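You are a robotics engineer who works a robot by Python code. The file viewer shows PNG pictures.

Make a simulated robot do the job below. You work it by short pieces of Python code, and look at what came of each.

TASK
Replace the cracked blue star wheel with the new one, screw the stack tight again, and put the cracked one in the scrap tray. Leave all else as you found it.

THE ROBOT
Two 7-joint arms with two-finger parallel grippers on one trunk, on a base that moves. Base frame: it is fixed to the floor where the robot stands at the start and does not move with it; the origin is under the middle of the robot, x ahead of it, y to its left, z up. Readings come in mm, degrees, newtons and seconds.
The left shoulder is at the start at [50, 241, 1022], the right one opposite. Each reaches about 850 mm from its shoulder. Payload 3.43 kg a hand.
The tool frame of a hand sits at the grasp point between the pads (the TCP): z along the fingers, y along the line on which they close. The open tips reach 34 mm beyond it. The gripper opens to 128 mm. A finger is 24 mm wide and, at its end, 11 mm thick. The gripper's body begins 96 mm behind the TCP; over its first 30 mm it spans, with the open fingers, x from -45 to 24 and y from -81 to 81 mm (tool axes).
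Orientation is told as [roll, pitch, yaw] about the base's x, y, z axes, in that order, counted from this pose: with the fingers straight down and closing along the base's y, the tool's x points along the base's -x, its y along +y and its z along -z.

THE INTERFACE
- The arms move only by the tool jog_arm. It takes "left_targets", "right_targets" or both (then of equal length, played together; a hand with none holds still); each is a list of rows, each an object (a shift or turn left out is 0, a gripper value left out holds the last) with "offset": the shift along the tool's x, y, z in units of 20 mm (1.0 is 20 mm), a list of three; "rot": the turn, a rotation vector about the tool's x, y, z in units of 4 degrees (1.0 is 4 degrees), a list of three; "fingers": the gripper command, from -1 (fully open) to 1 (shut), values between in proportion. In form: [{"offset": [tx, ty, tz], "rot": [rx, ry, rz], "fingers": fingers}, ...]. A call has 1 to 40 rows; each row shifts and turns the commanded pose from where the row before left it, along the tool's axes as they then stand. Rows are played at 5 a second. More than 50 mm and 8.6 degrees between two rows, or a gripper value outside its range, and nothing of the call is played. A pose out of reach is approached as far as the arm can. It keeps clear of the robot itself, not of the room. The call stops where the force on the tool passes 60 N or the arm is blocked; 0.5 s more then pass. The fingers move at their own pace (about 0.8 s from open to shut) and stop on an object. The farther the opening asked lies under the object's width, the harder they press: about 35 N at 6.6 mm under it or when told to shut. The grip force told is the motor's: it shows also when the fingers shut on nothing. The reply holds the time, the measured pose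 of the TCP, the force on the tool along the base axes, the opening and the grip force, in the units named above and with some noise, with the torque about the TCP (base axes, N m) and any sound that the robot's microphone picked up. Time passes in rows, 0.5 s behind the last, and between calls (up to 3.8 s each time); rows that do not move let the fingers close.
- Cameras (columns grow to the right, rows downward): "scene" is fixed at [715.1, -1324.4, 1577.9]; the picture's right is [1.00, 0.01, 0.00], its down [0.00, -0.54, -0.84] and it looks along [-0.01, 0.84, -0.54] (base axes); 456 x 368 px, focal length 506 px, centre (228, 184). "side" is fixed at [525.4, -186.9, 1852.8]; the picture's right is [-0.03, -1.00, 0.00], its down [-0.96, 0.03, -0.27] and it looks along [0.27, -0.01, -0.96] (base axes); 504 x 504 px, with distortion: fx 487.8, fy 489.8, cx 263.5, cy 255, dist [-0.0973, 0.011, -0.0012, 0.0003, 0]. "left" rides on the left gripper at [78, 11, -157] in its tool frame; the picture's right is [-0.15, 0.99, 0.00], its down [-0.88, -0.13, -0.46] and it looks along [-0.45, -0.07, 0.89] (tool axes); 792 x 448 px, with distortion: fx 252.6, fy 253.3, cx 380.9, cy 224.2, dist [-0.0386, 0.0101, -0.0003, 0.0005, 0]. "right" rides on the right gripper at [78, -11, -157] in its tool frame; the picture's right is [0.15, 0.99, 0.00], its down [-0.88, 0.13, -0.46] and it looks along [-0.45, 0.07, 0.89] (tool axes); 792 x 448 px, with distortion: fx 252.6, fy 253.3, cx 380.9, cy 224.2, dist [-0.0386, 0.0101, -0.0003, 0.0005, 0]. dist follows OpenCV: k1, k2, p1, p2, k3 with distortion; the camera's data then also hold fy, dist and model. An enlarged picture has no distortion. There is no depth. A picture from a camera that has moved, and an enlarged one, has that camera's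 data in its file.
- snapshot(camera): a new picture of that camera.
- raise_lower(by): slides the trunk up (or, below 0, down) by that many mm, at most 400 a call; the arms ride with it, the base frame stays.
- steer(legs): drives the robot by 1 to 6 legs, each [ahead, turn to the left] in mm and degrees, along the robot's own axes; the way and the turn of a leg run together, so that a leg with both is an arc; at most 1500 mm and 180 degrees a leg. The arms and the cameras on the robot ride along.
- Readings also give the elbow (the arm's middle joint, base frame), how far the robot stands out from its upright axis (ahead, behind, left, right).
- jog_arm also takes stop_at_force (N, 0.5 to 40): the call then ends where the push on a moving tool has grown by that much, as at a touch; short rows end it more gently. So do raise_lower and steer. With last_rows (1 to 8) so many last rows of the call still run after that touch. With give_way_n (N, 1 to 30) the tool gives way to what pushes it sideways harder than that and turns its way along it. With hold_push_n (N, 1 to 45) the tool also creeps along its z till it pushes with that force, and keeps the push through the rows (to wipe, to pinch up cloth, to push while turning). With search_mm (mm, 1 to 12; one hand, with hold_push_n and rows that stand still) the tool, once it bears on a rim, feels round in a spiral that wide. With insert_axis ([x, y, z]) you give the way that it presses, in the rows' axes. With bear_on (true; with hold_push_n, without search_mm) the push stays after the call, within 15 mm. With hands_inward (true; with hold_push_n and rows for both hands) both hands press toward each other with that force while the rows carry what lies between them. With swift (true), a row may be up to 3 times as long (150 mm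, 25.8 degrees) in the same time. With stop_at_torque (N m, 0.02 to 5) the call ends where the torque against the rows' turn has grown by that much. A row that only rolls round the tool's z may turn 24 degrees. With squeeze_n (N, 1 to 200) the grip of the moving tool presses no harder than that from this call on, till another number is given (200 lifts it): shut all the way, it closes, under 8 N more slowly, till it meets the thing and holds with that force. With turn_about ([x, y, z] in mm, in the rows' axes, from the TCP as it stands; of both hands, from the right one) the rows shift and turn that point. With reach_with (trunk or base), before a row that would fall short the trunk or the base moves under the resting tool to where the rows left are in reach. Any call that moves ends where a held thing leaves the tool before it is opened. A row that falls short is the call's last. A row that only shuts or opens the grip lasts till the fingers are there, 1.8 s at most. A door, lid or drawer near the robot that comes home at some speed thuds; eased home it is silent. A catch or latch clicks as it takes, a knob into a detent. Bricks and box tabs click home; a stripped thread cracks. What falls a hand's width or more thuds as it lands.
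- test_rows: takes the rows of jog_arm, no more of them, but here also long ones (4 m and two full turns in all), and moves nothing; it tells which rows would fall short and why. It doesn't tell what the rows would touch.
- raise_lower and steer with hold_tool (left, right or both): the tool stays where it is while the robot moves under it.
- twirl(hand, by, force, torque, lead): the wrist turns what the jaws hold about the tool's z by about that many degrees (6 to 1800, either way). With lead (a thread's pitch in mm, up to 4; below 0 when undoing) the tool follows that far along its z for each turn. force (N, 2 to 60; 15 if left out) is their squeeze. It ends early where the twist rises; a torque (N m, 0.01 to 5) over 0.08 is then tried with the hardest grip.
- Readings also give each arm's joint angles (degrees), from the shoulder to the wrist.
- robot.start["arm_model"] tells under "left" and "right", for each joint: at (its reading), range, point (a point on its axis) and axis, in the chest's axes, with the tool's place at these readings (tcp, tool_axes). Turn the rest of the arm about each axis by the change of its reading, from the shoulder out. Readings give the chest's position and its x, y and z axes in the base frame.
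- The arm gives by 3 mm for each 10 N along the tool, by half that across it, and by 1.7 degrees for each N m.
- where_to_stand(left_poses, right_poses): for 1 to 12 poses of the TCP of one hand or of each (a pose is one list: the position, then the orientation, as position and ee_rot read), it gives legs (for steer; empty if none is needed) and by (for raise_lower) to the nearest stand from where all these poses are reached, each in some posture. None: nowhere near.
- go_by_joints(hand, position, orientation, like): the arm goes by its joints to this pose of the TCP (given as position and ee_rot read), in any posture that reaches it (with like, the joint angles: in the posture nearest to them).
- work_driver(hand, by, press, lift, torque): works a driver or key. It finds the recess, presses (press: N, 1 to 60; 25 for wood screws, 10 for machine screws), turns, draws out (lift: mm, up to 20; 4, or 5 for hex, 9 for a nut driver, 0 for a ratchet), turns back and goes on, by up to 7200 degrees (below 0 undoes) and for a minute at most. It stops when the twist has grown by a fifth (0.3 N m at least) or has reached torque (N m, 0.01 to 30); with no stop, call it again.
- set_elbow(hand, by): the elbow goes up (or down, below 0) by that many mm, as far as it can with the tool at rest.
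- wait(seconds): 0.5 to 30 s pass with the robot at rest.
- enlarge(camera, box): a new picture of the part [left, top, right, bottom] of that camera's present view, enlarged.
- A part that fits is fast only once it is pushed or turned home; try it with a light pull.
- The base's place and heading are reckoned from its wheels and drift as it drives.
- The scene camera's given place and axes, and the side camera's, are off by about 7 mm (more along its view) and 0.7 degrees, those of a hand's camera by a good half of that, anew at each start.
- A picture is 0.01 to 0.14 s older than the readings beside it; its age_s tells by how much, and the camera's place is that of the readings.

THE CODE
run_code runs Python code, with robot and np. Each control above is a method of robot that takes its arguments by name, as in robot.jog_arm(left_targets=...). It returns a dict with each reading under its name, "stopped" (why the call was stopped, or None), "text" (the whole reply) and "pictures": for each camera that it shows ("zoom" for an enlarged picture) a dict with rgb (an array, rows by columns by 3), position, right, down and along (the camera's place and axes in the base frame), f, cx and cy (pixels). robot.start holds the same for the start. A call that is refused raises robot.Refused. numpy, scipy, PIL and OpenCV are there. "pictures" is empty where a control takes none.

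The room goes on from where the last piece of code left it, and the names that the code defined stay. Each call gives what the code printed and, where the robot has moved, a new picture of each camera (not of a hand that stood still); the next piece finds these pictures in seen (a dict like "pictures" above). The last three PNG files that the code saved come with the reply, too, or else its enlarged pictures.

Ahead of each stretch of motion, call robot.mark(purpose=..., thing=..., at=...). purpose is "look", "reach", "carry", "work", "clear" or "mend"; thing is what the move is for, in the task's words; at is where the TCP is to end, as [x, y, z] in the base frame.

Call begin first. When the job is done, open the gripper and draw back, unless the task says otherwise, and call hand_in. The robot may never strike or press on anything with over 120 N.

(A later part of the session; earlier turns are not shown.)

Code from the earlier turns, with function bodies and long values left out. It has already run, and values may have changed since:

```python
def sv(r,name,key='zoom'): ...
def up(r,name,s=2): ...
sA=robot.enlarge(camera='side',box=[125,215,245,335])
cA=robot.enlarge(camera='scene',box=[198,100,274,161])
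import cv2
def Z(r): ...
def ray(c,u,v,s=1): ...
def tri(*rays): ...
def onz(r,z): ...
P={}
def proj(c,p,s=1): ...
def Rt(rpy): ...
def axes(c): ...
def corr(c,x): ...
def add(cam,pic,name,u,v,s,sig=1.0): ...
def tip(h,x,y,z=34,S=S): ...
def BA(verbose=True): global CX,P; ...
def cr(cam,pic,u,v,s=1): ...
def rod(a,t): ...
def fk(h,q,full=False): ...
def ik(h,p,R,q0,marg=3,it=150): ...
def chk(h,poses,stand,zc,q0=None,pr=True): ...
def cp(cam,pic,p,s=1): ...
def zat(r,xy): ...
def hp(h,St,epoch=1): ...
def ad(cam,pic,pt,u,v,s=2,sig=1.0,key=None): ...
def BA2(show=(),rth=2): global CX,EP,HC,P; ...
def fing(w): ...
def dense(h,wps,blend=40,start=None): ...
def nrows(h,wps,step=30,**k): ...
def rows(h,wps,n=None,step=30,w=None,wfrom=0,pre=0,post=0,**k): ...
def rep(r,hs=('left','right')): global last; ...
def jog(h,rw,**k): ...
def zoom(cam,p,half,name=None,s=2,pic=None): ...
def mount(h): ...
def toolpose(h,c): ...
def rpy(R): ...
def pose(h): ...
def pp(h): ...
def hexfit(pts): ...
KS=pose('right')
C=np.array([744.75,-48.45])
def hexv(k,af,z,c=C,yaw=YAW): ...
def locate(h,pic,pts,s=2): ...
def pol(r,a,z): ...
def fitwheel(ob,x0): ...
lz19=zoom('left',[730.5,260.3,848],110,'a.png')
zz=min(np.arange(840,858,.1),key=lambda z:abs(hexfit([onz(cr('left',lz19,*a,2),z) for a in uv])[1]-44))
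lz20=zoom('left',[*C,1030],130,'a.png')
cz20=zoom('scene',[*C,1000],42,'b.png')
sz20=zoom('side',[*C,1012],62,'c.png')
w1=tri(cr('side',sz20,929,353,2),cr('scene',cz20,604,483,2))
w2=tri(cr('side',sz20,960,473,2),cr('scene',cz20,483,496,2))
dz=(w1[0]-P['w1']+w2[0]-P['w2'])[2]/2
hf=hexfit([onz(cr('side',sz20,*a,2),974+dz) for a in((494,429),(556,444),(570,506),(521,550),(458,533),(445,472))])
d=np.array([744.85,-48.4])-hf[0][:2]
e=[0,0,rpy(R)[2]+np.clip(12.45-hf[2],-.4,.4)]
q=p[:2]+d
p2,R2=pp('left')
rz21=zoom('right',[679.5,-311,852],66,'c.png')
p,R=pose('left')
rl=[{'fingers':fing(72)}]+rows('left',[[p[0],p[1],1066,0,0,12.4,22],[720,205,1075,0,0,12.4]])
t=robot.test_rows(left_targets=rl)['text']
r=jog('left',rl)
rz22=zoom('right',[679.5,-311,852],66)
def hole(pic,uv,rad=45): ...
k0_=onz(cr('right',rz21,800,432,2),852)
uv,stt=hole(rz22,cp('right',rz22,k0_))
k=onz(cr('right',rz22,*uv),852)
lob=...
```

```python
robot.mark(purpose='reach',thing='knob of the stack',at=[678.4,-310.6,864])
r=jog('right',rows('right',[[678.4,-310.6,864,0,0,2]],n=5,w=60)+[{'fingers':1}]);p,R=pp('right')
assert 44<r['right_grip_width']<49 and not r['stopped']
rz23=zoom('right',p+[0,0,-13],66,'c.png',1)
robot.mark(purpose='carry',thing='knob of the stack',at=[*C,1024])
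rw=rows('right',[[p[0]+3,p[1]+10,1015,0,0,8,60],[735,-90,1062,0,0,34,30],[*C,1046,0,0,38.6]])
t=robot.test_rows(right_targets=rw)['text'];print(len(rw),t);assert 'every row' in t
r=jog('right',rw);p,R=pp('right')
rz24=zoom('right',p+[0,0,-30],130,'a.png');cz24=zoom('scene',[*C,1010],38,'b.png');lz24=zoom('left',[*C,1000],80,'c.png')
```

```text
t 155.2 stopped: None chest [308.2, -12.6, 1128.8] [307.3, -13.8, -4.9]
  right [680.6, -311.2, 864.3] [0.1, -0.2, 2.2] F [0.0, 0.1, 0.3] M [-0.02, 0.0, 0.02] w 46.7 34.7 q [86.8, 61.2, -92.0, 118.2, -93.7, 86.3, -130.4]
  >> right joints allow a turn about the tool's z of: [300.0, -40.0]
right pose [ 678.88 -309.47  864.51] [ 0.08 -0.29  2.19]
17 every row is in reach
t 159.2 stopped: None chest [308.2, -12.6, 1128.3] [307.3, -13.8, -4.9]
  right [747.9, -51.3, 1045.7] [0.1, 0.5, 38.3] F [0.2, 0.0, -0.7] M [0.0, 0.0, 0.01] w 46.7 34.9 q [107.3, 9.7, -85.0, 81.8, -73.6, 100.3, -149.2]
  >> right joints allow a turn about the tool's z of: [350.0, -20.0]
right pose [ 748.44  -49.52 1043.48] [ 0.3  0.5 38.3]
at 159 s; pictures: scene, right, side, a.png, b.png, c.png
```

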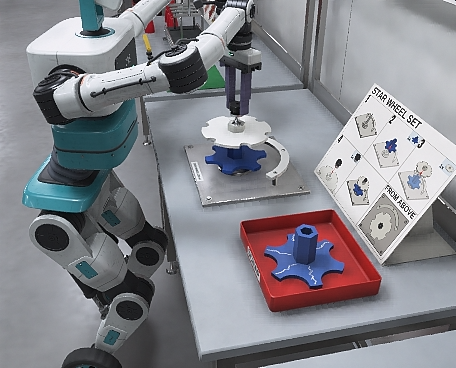

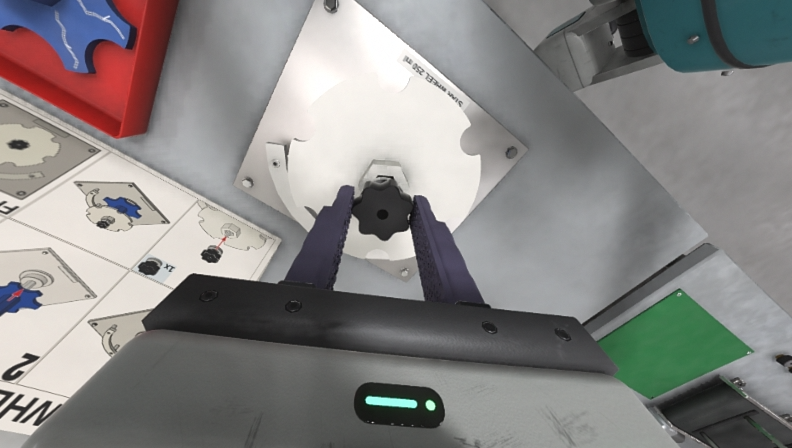

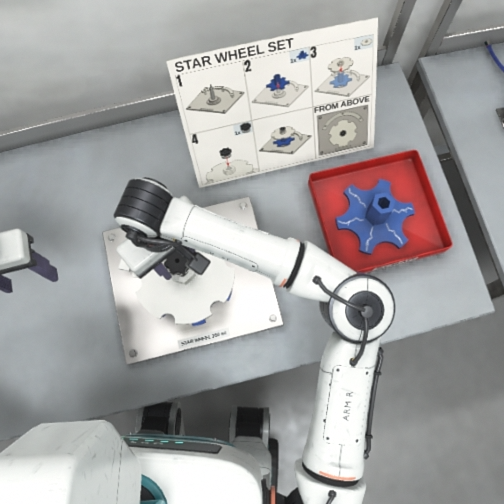

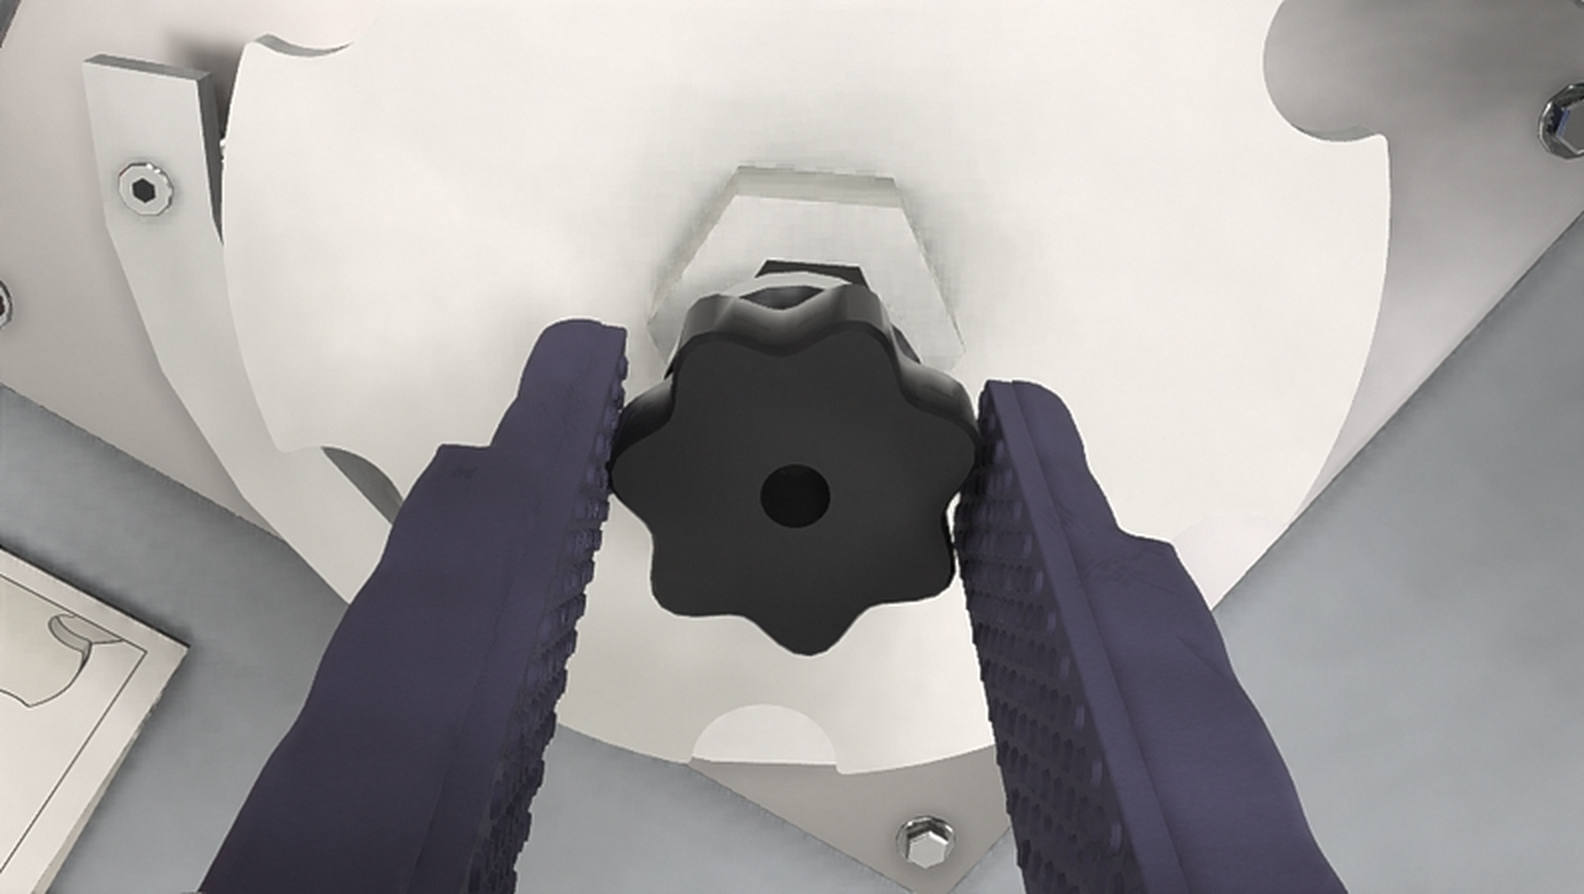

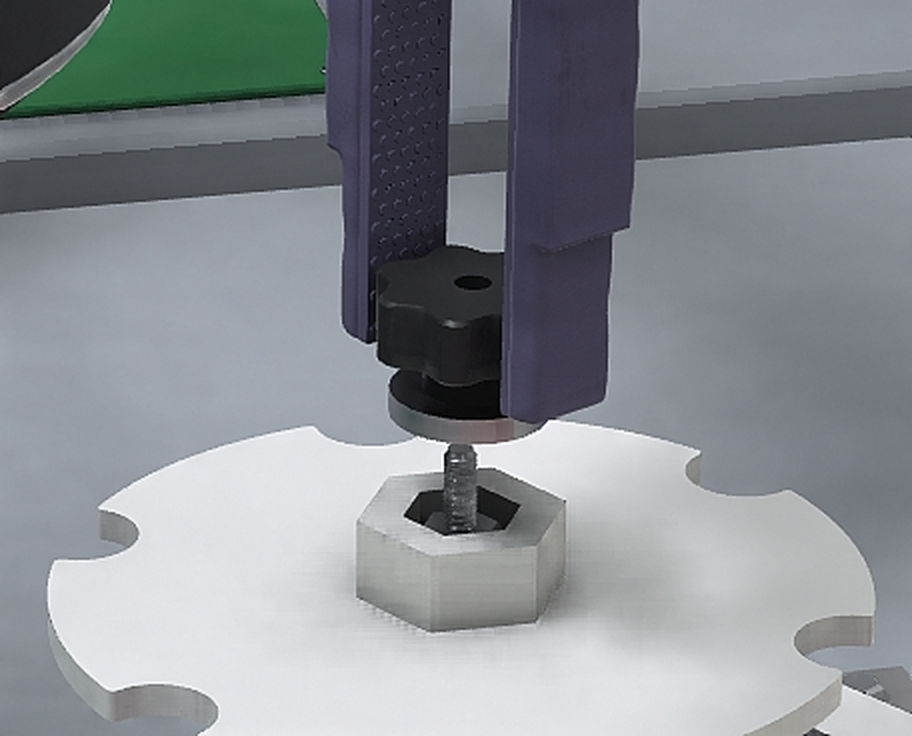

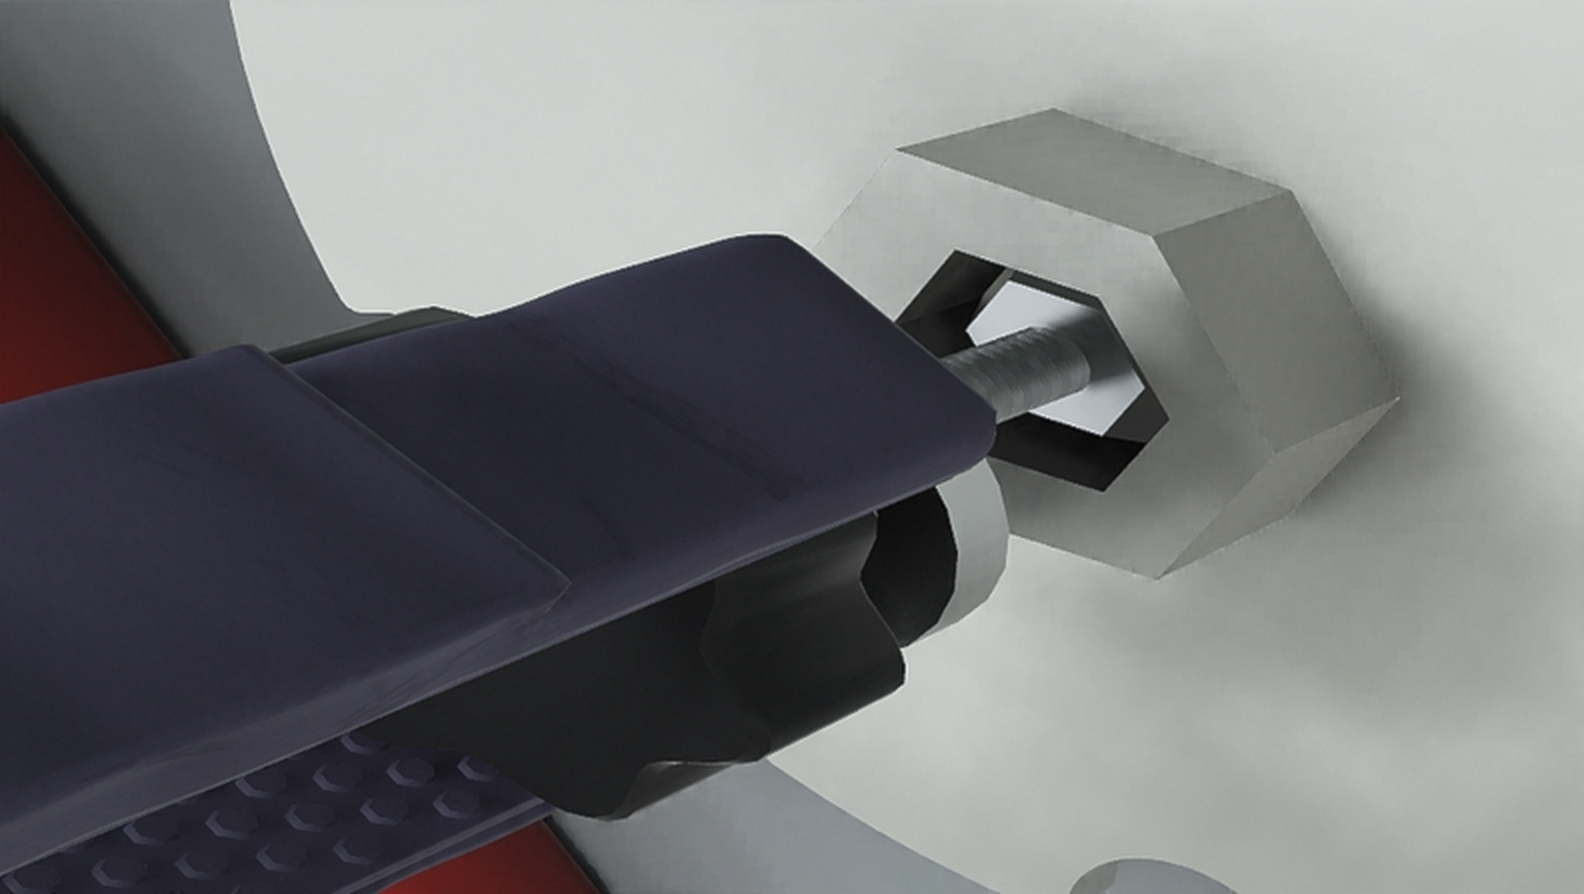

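```python
sz24=zoom('side',[*C,1030],42,'a.png')
```

```text
at 159 s; pictures: a.png
```

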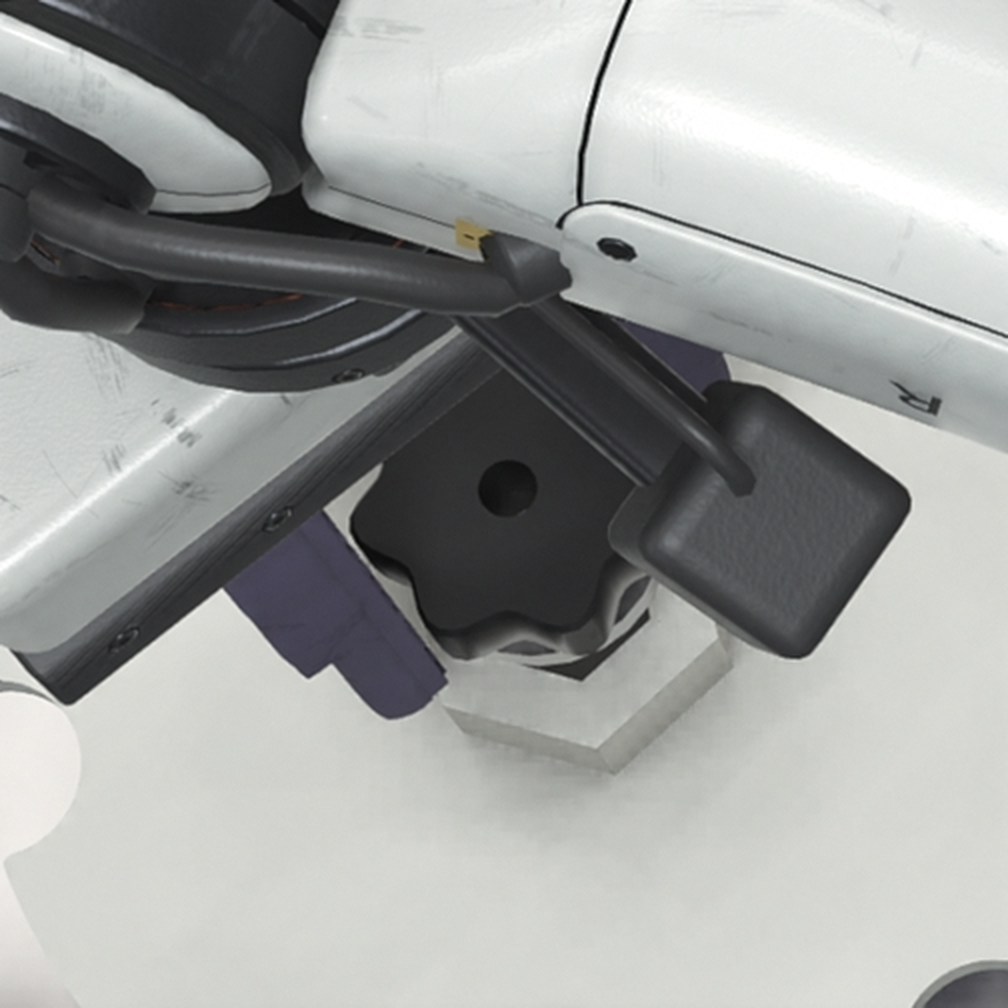

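```python
K0=tri(cr('side',sA,458,424,2),cr('scene',cA,461,150,2));K=tri(cr('side',sz24,508,488,2),cr('scene',cz24,472.5,282,2));print(K0,K)
p,R=pose('right');kt=np.array([0,0,13.3]);Rn=Rt([0.05,-.2,38.4])
tgt=np.array([*K0[0][:2],1024.5]);q=p+(tgt-K[0])+R@kt-Rn@kt;print(q-p);assert np.linalg.norm(q-p)<10
r=jog('right',rows('right',[[*q,*rpy(Rn)]],n=3));p,R=pp('right')
sz25=zoom('side',[*C,1030],42,'a.png');cz25=zoom('scene',[*C,1010],38,'b.png')
uv1,s1_=hole(sz25,cp('side',sz25,tgt),30);uv2,s2_=hole(cz25,cp('scene',cz25,tgt),13);print(uv1*2,s1_,uv2*2,s2_,tri(cr('side',sz25,*uv1),cr('scene',cz25,*uv2)))
```

```text
(array([ 744.64,  -48.35, 1006.46]), [0.0, 0.0]) (array([ 746.9 ,  -49.25, 1032.12]), [0.0, 0.0])
[-2.42  0.84 -7.62]
t 160.0 stopped: None chest [308.1, -12.7, 1128.4] [307.2, -13.8, -4.9]
  right [745.2, -49.8, 1037.8] [0.0, -0.7, 38.2] F [-1.0, 0.3, -0.8] M [-0.01, -0.02, -0.02] w 46.7 35.3 q [106.7, 10.8, -85.2, 84.7, -74.6, 98.6, -147.7]
  >> right joints allow a turn about the tool's z of: [350.0, -20.0]
right pose [ 744.8   -48.66 1037.37] [-0.04 -0.71 38.34]
[510.43 520.67] [ 16  19  29  28 608] [458.58 311.1 ] [  2  10  18   7 104] (array([ 743.88,  -48.41, 1024.6 ]), [0.1, 0.1])
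at 160 s; pictures: scene, right, side, a.png, b.png
```

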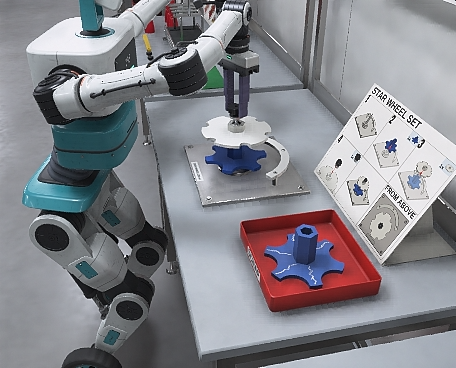

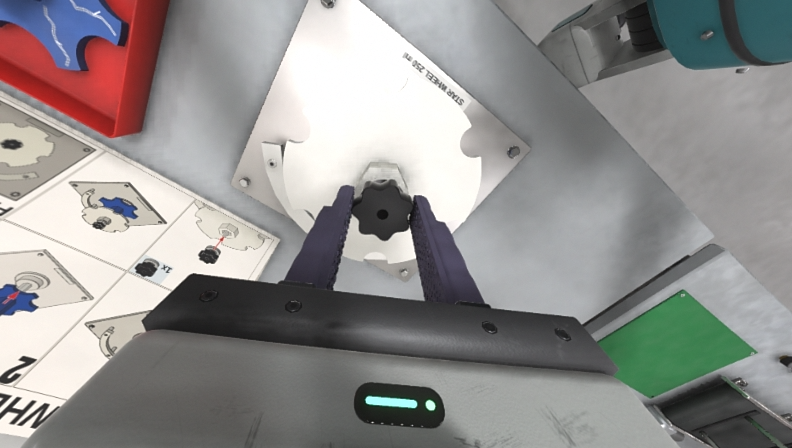

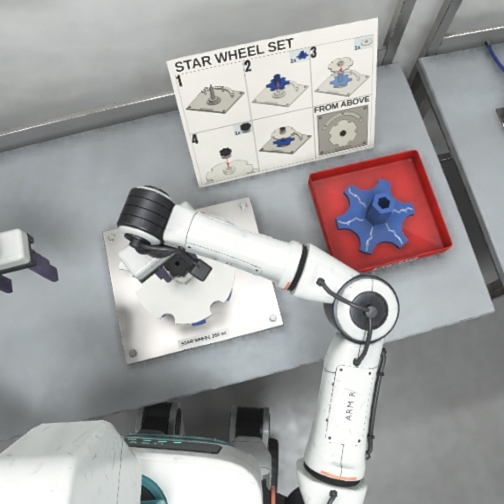

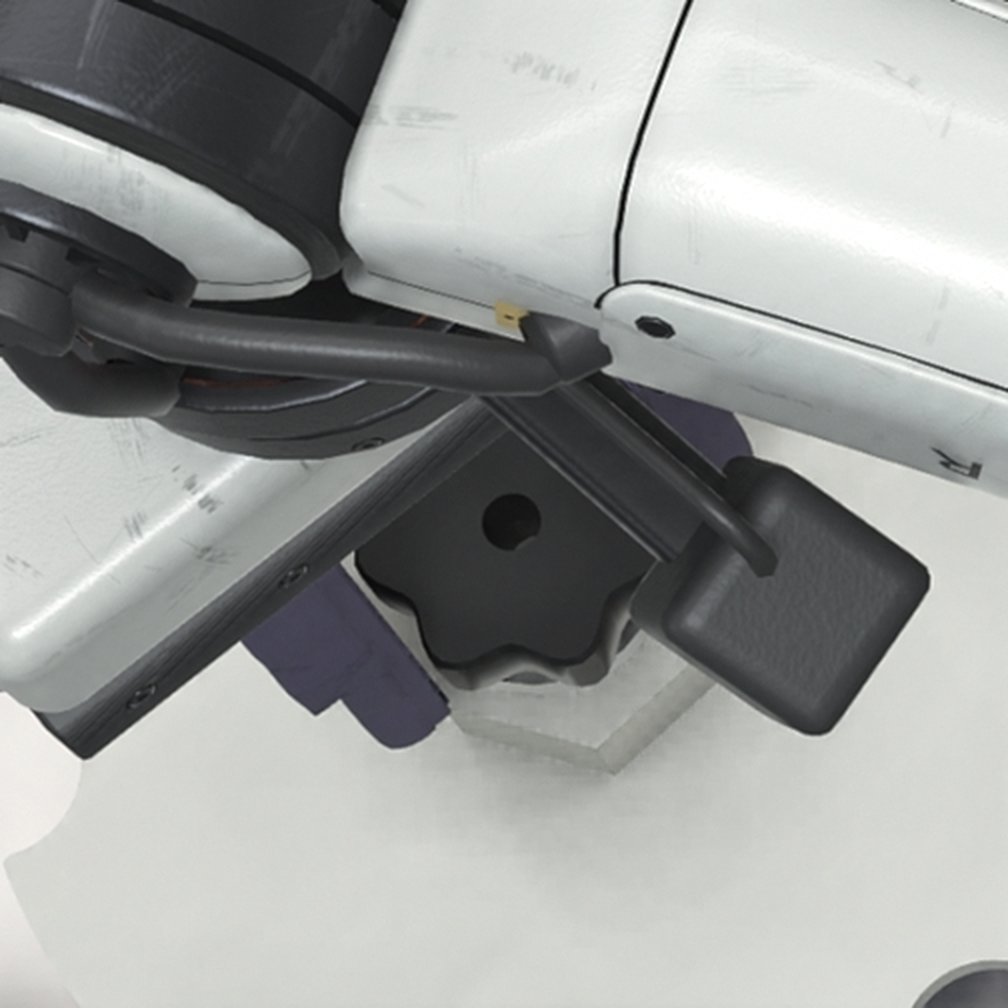

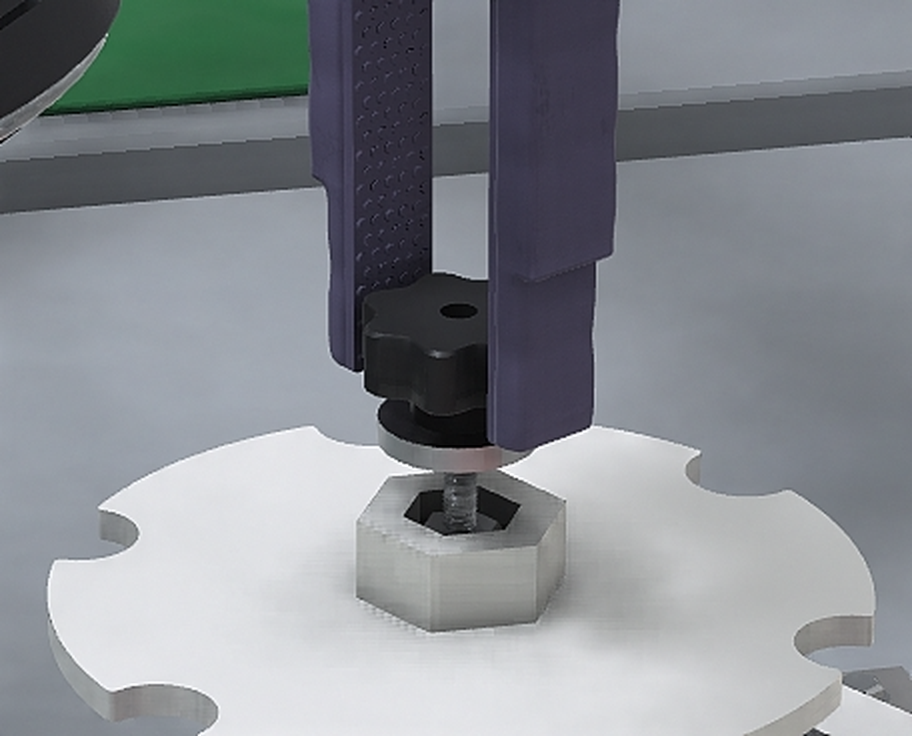

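```python
p,R=pose('right');e=[0,-.45,38.4]
r=jog('right',rows('right',[[p[0]+.6,p[1],p[2]-2,*e,1],[p[0]+.6,p[1],p[2]-16,*e]],n=8),stop_at_force=5);p2,R2=pp('right');print(p2-p)
sz26=zoom('side',[*C,1030],42,'a.png');cz26=zoom('scene',[*C,1010],38,'b.png')
tg=np.array([*C,1024.6+p2[2]-p[2]])
uv1,s1_=hole(sz26,cp('side',sz26,tg),30);uv2,s2_=hole(cz26,cp('scene',cz26,tg),13);print(uv1*2,s1_,uv2*2,s2_,tri(cr('side',sz26,*uv1),cr('scene',cz26,*uv2)))
```

```text
t 162.2 stopped: stopped in row 8 (right hand): the force on the tool changed by as much as was asked; the commanded pose now lies on the row's line, as far along as the tool got chest [308.1, -12.6, 1128.3] [307.3, -13.8, -4.9]
  right [744.8, -50.2, 1024.4] [-0.2, -0.3, 38.7] F [-0.2, 0.3, 0.0] M [-0.04, 0.02, 0.01] w 46.7 35.4 q [105.5, 10.6, -86.0, 85.2, -75.6, 97.9, -148.0]
  >> right joints allow a turn about the tool's z of: [350.0, -20.0]
  >> stopped in row 8 (right hand): the force on the tool changed by as much as was asked; the commanded pose now lies on the row's line, as far along as the tool got
right pose [ 745.55  -47.68 1023.58] [-0.34 -0.18 38.77]
[  0.75   0.98 -13.78]
[525.85 538.75] [ 16  16  29  28 635] [461.44 364.92] [  5   9  18   7 104] (array([ 744.64,  -48.5 , 1011.24]), [0.0, 0.0])
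at 162 s; pictures: scene, right, side, a.png, b.png
```

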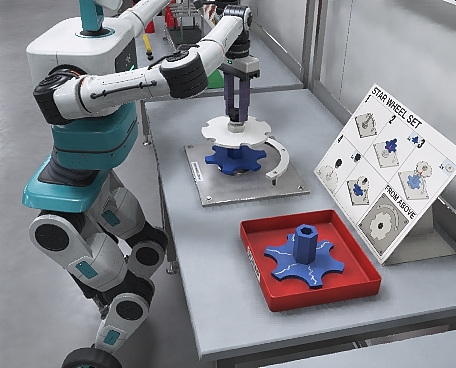

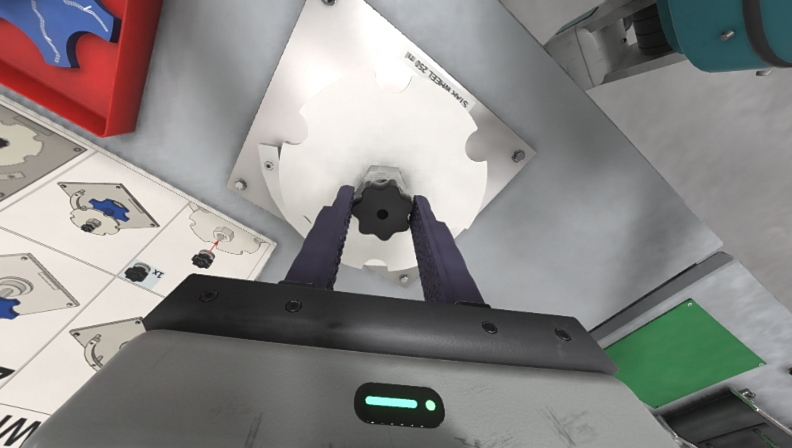

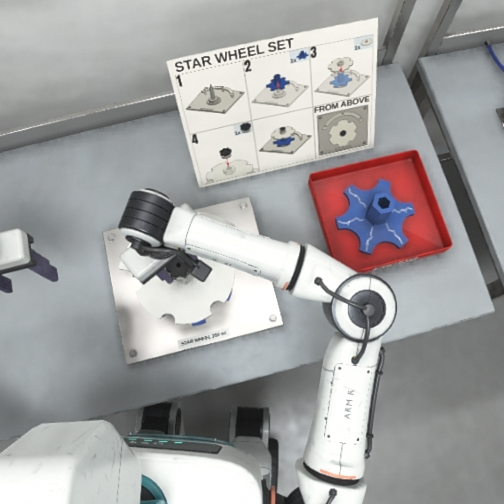

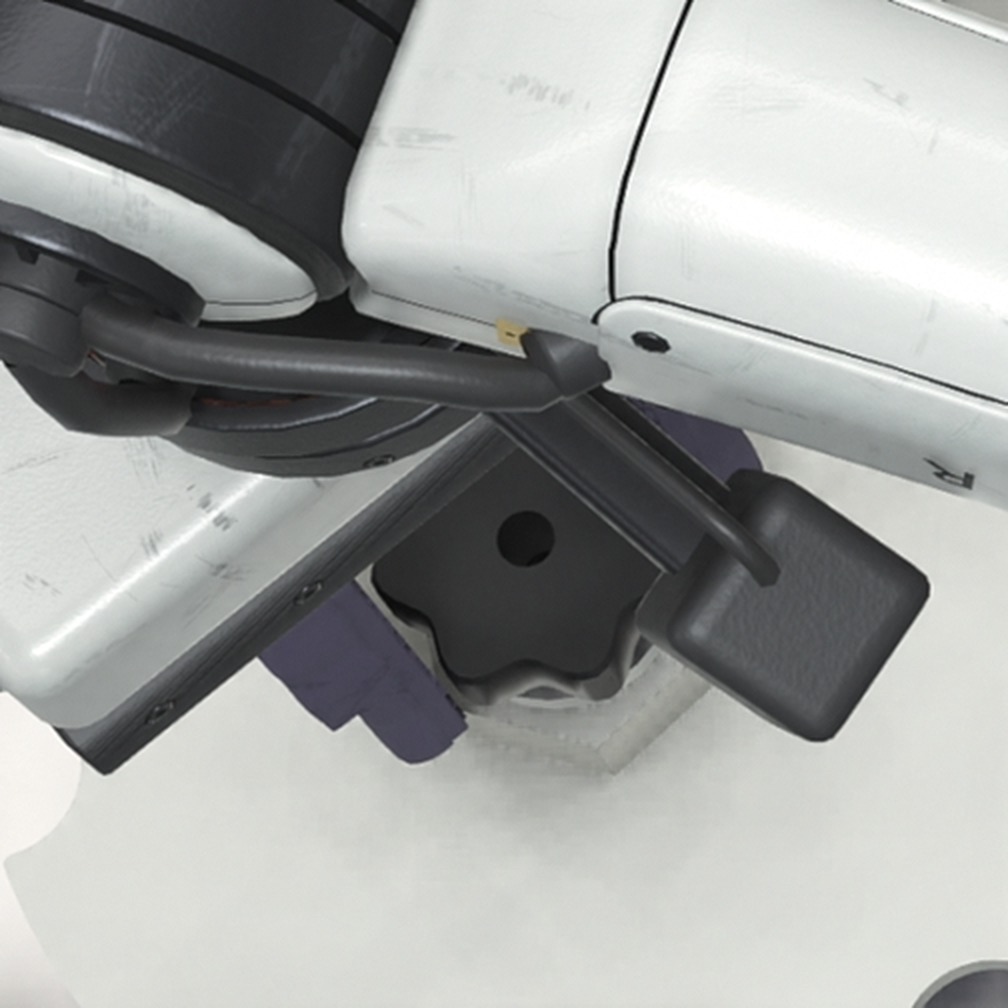

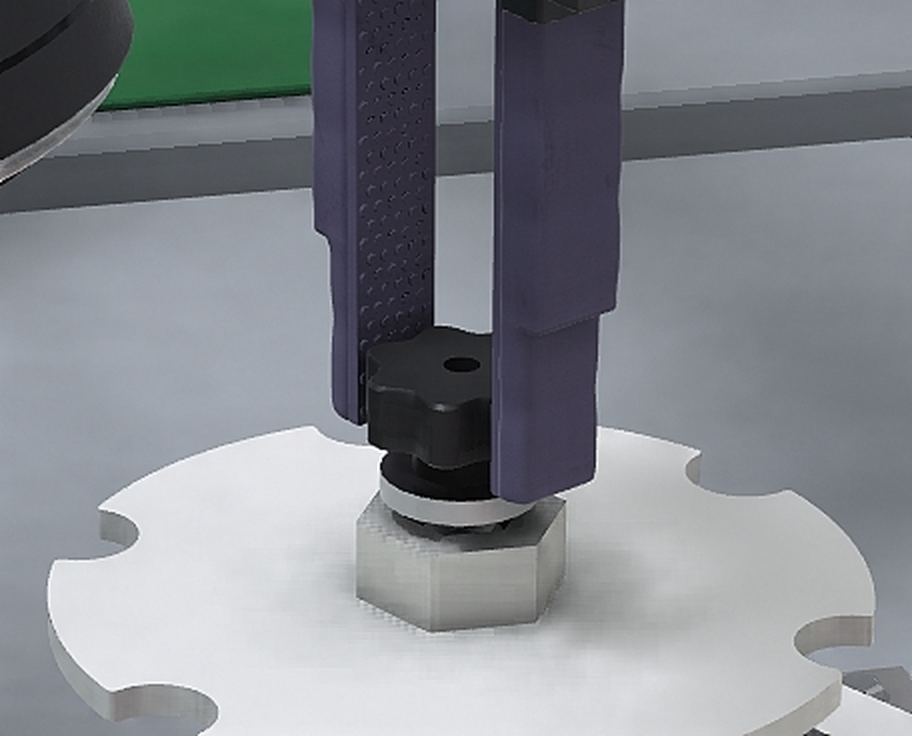

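```python
robot.mark(purpose='work',thing='knob of the stack',at=[*C,1019])
r=rep(robot.twirl(hand='right',by=1800,force=25,torque=1.2,lead=1.25),('right',));pp('right')
rz27=zoom('right',[*C,1000],130,'a.png');cz27=zoom('scene',[*C,1010],38,'b.png');lz27=zoom('left',[*C,1000],80,'c.png')
```

```text
t 228.8 stopped: it turns too hard, or the strokes slip, at about 0.92 N m chest [308.2, -12.6, 1128.4] [307.3, -13.8, -4.9]
  right [743.8, -49.8, 1021.6] [0.3, 0.1, -111.7] F [-0.2, -0.2, 0.4] M [-0.02, 0.0, 0.01] w 71.8 0.0 q [100.4, 10.1, -80.1, 85.4, -80.8, 102.3, 3.5]
  >> left_mean force: [-0.02, -0.27, 0.01]
  >> right_mean force: [-0.5, -0.05, 0.22]
  >> fingers rolled: 1455.0
  >> strokes: 11
right pose [ 745.2   -48.34 1019.01] [   0.29    0.11 -111.56]
at 229 s; pictures: scene, right, side, a.png, b.png, c.png
```

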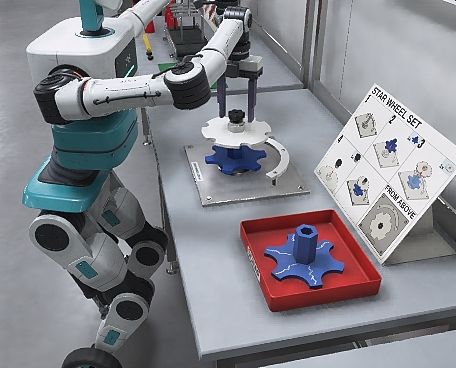

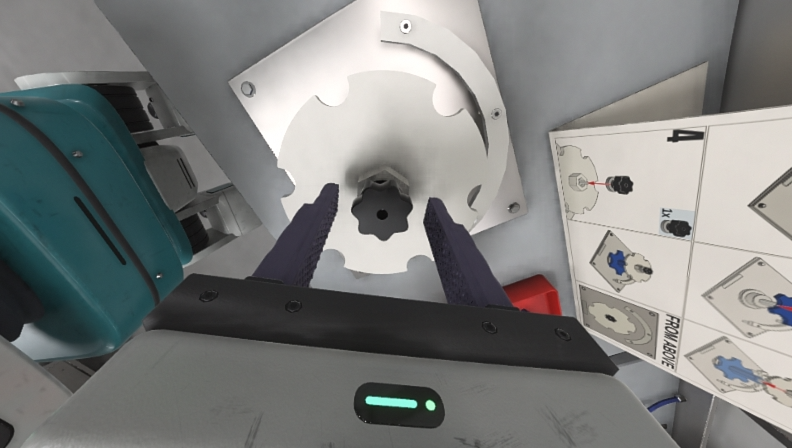

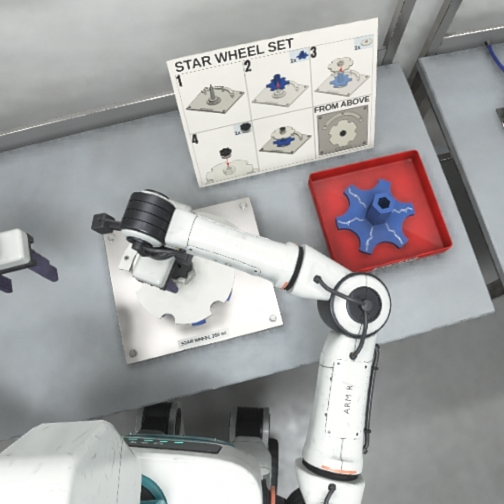

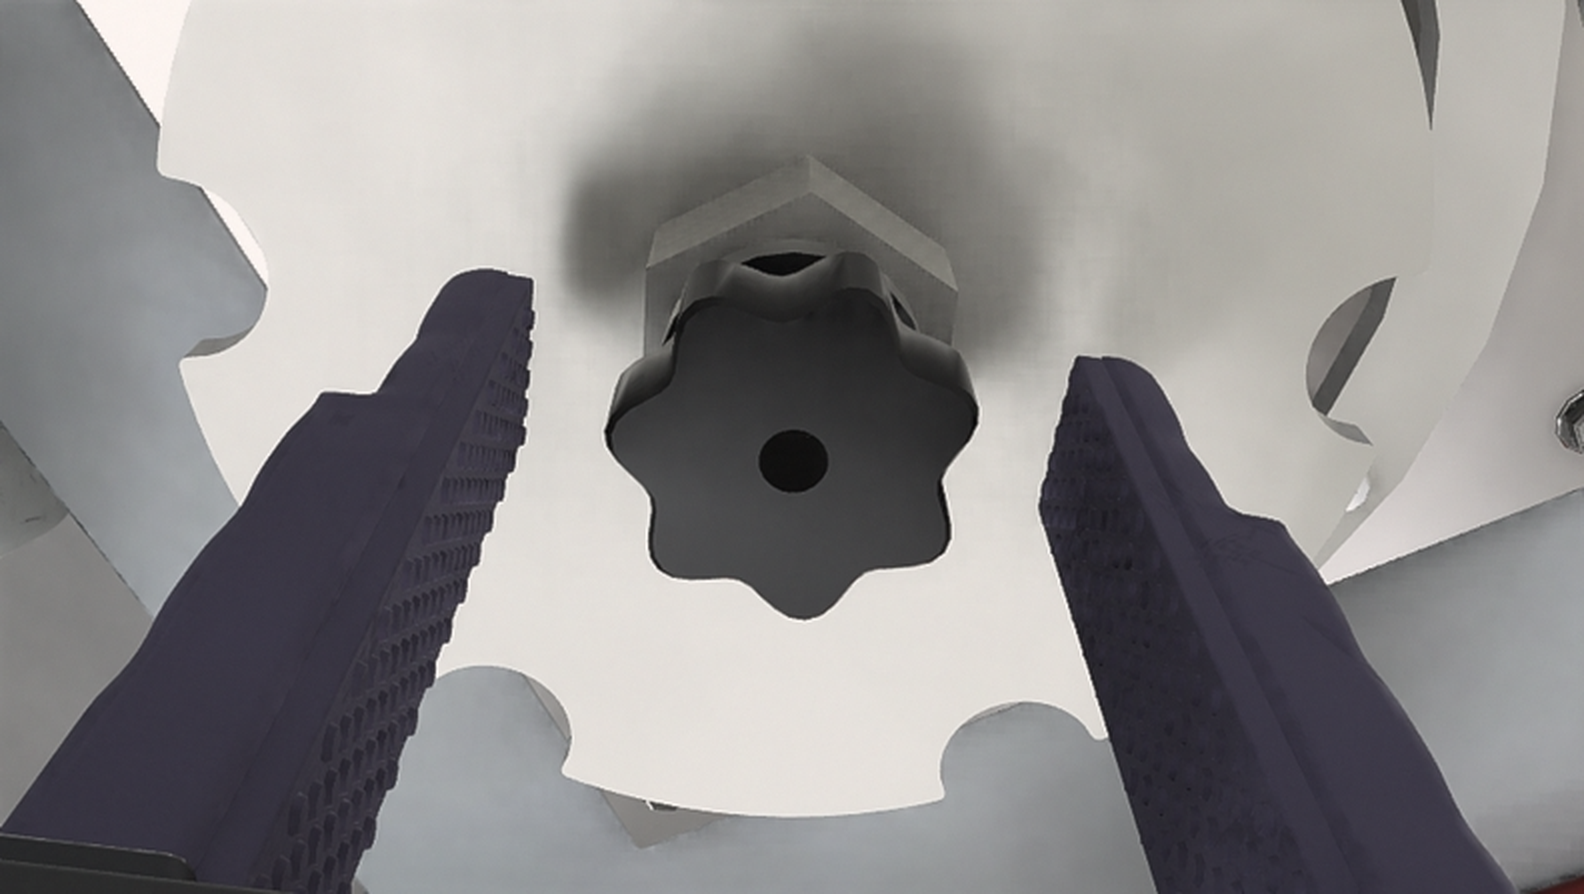

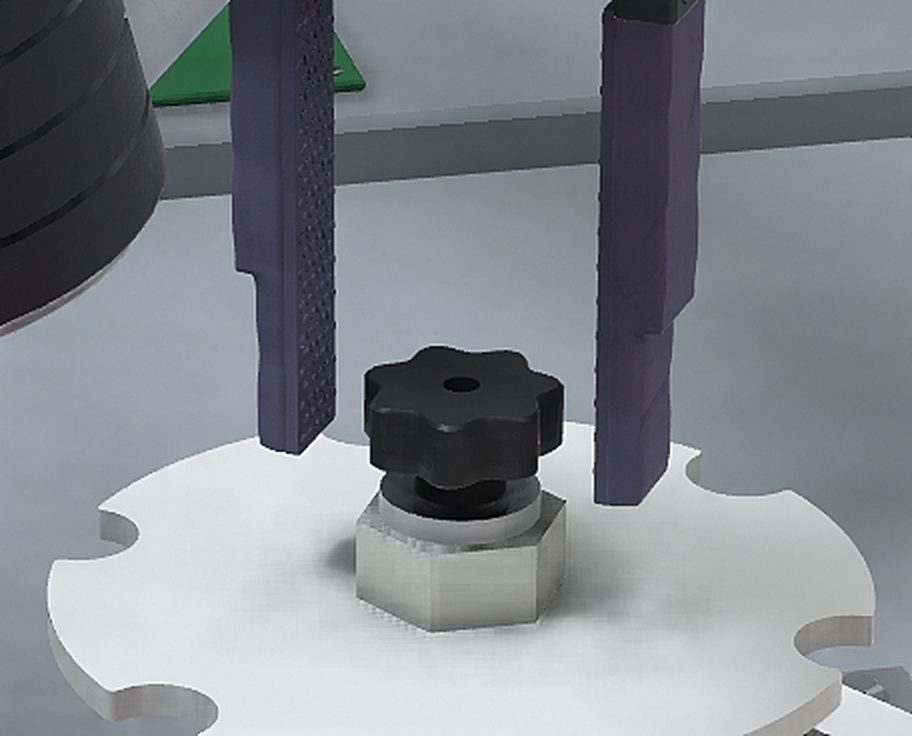

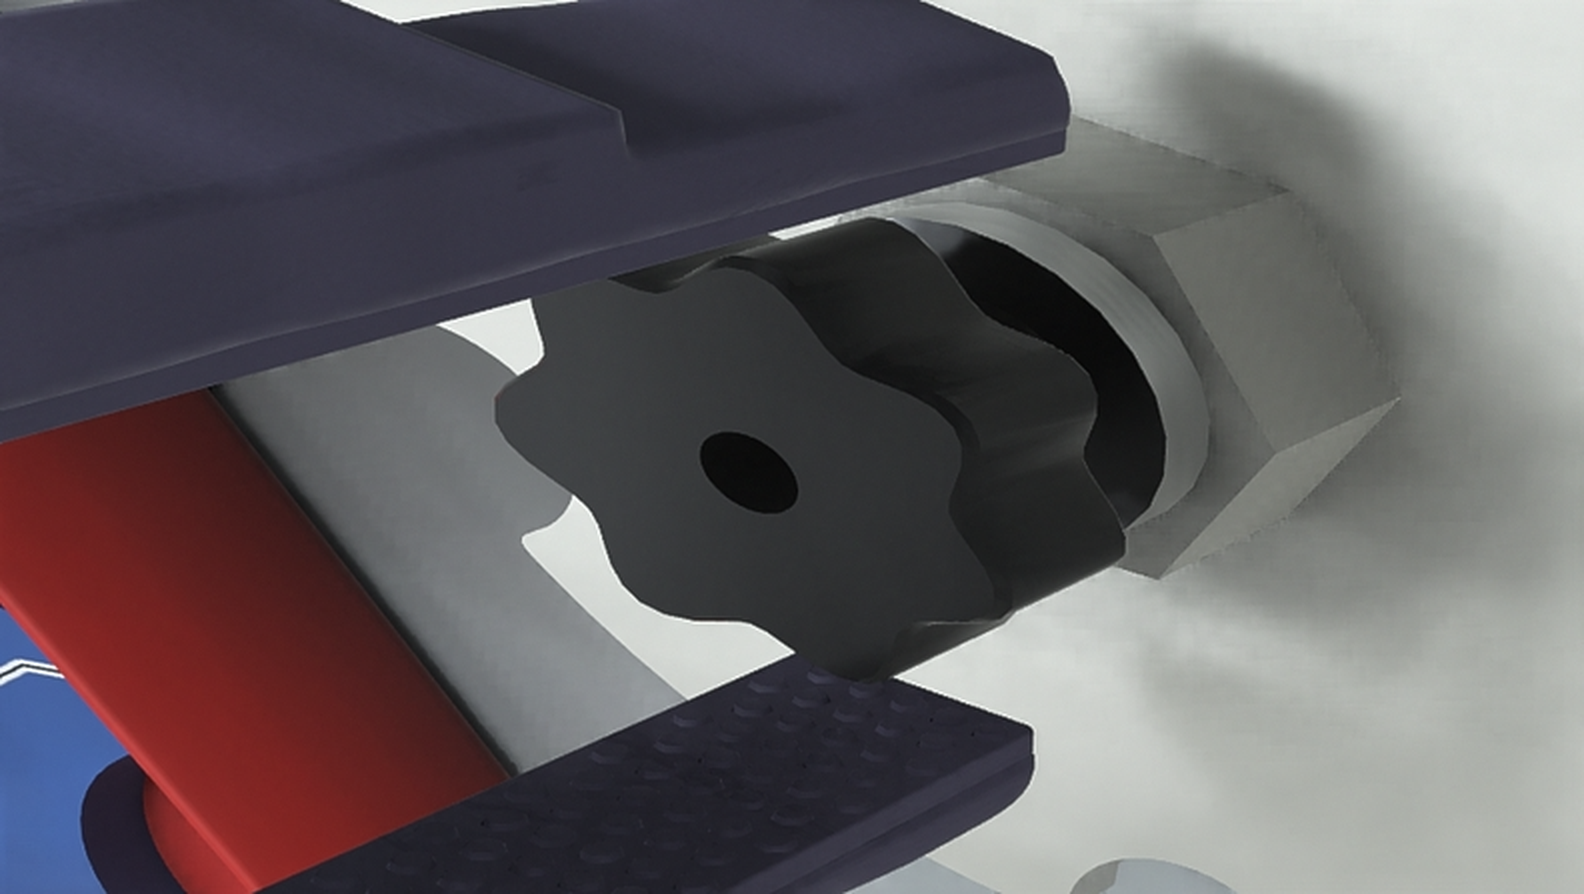

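```python
p,R=pose('right')
robot.mark(purpose='clear',thing='knob of the stack',at=[650,-240,1130])
rw=rows('right',[[p[0],p[1],1090,0,0,-111.6,25],[650,-240,1130,0,0,-95]],w=128,wfrom=2)
t=robot.test_rows(right_targets=rw)['text'];print(len(rw),t);assert 'every row' in t
r=jog('right',rw)
sE=robot.enlarge(camera='side',box=[125,215,245,335]); up(sE,'a.png')
cE=robot.enlarge(camera='scene',box=[198,100,274,161])
cE2=robot.enlarge(camera='scene',box=[175,100,315,213]); up(cE2,'b.png')
cE3=robot.enlarge(camera='scene',box=[190,160,448,368]); up(cE3,'c.png')
for s_,c_ in((sA,cA),(sE,cE)):
    a,_=hole(s_,(229,212),20);b,_=hole(c_,(230,75),13);print(tri(cr('side',s_,*a),cr('scene',c_,*b)))
```

```text
12 every row is in reach
t 231.6 stopped: None chest [308.3, -12.6, 1128.6] [307.3, -13.8, -4.9]
  right [649.1, -240.0, 1132.7] [-0.1, -0.1, -95.0] F [-0.5, 0.9, -0.2] M [-0.02, 0.02, 0.0] w 127.9 0.1 q [129.1, 45.6, -92.1, 107.2, -55.4, 105.9, -24.4]
  >> right joints allow a turn about the tool's z of: [220.0, -150.0]
(array([ 744.98,  -48.04, 1006.14]), [0.2, 0.2])
(array([ 744.95,  -48.03, 1006.15]), [0.2, 0.2])
at 232 s; pictures: scene, right, side, a.png, b.png, c.png
```

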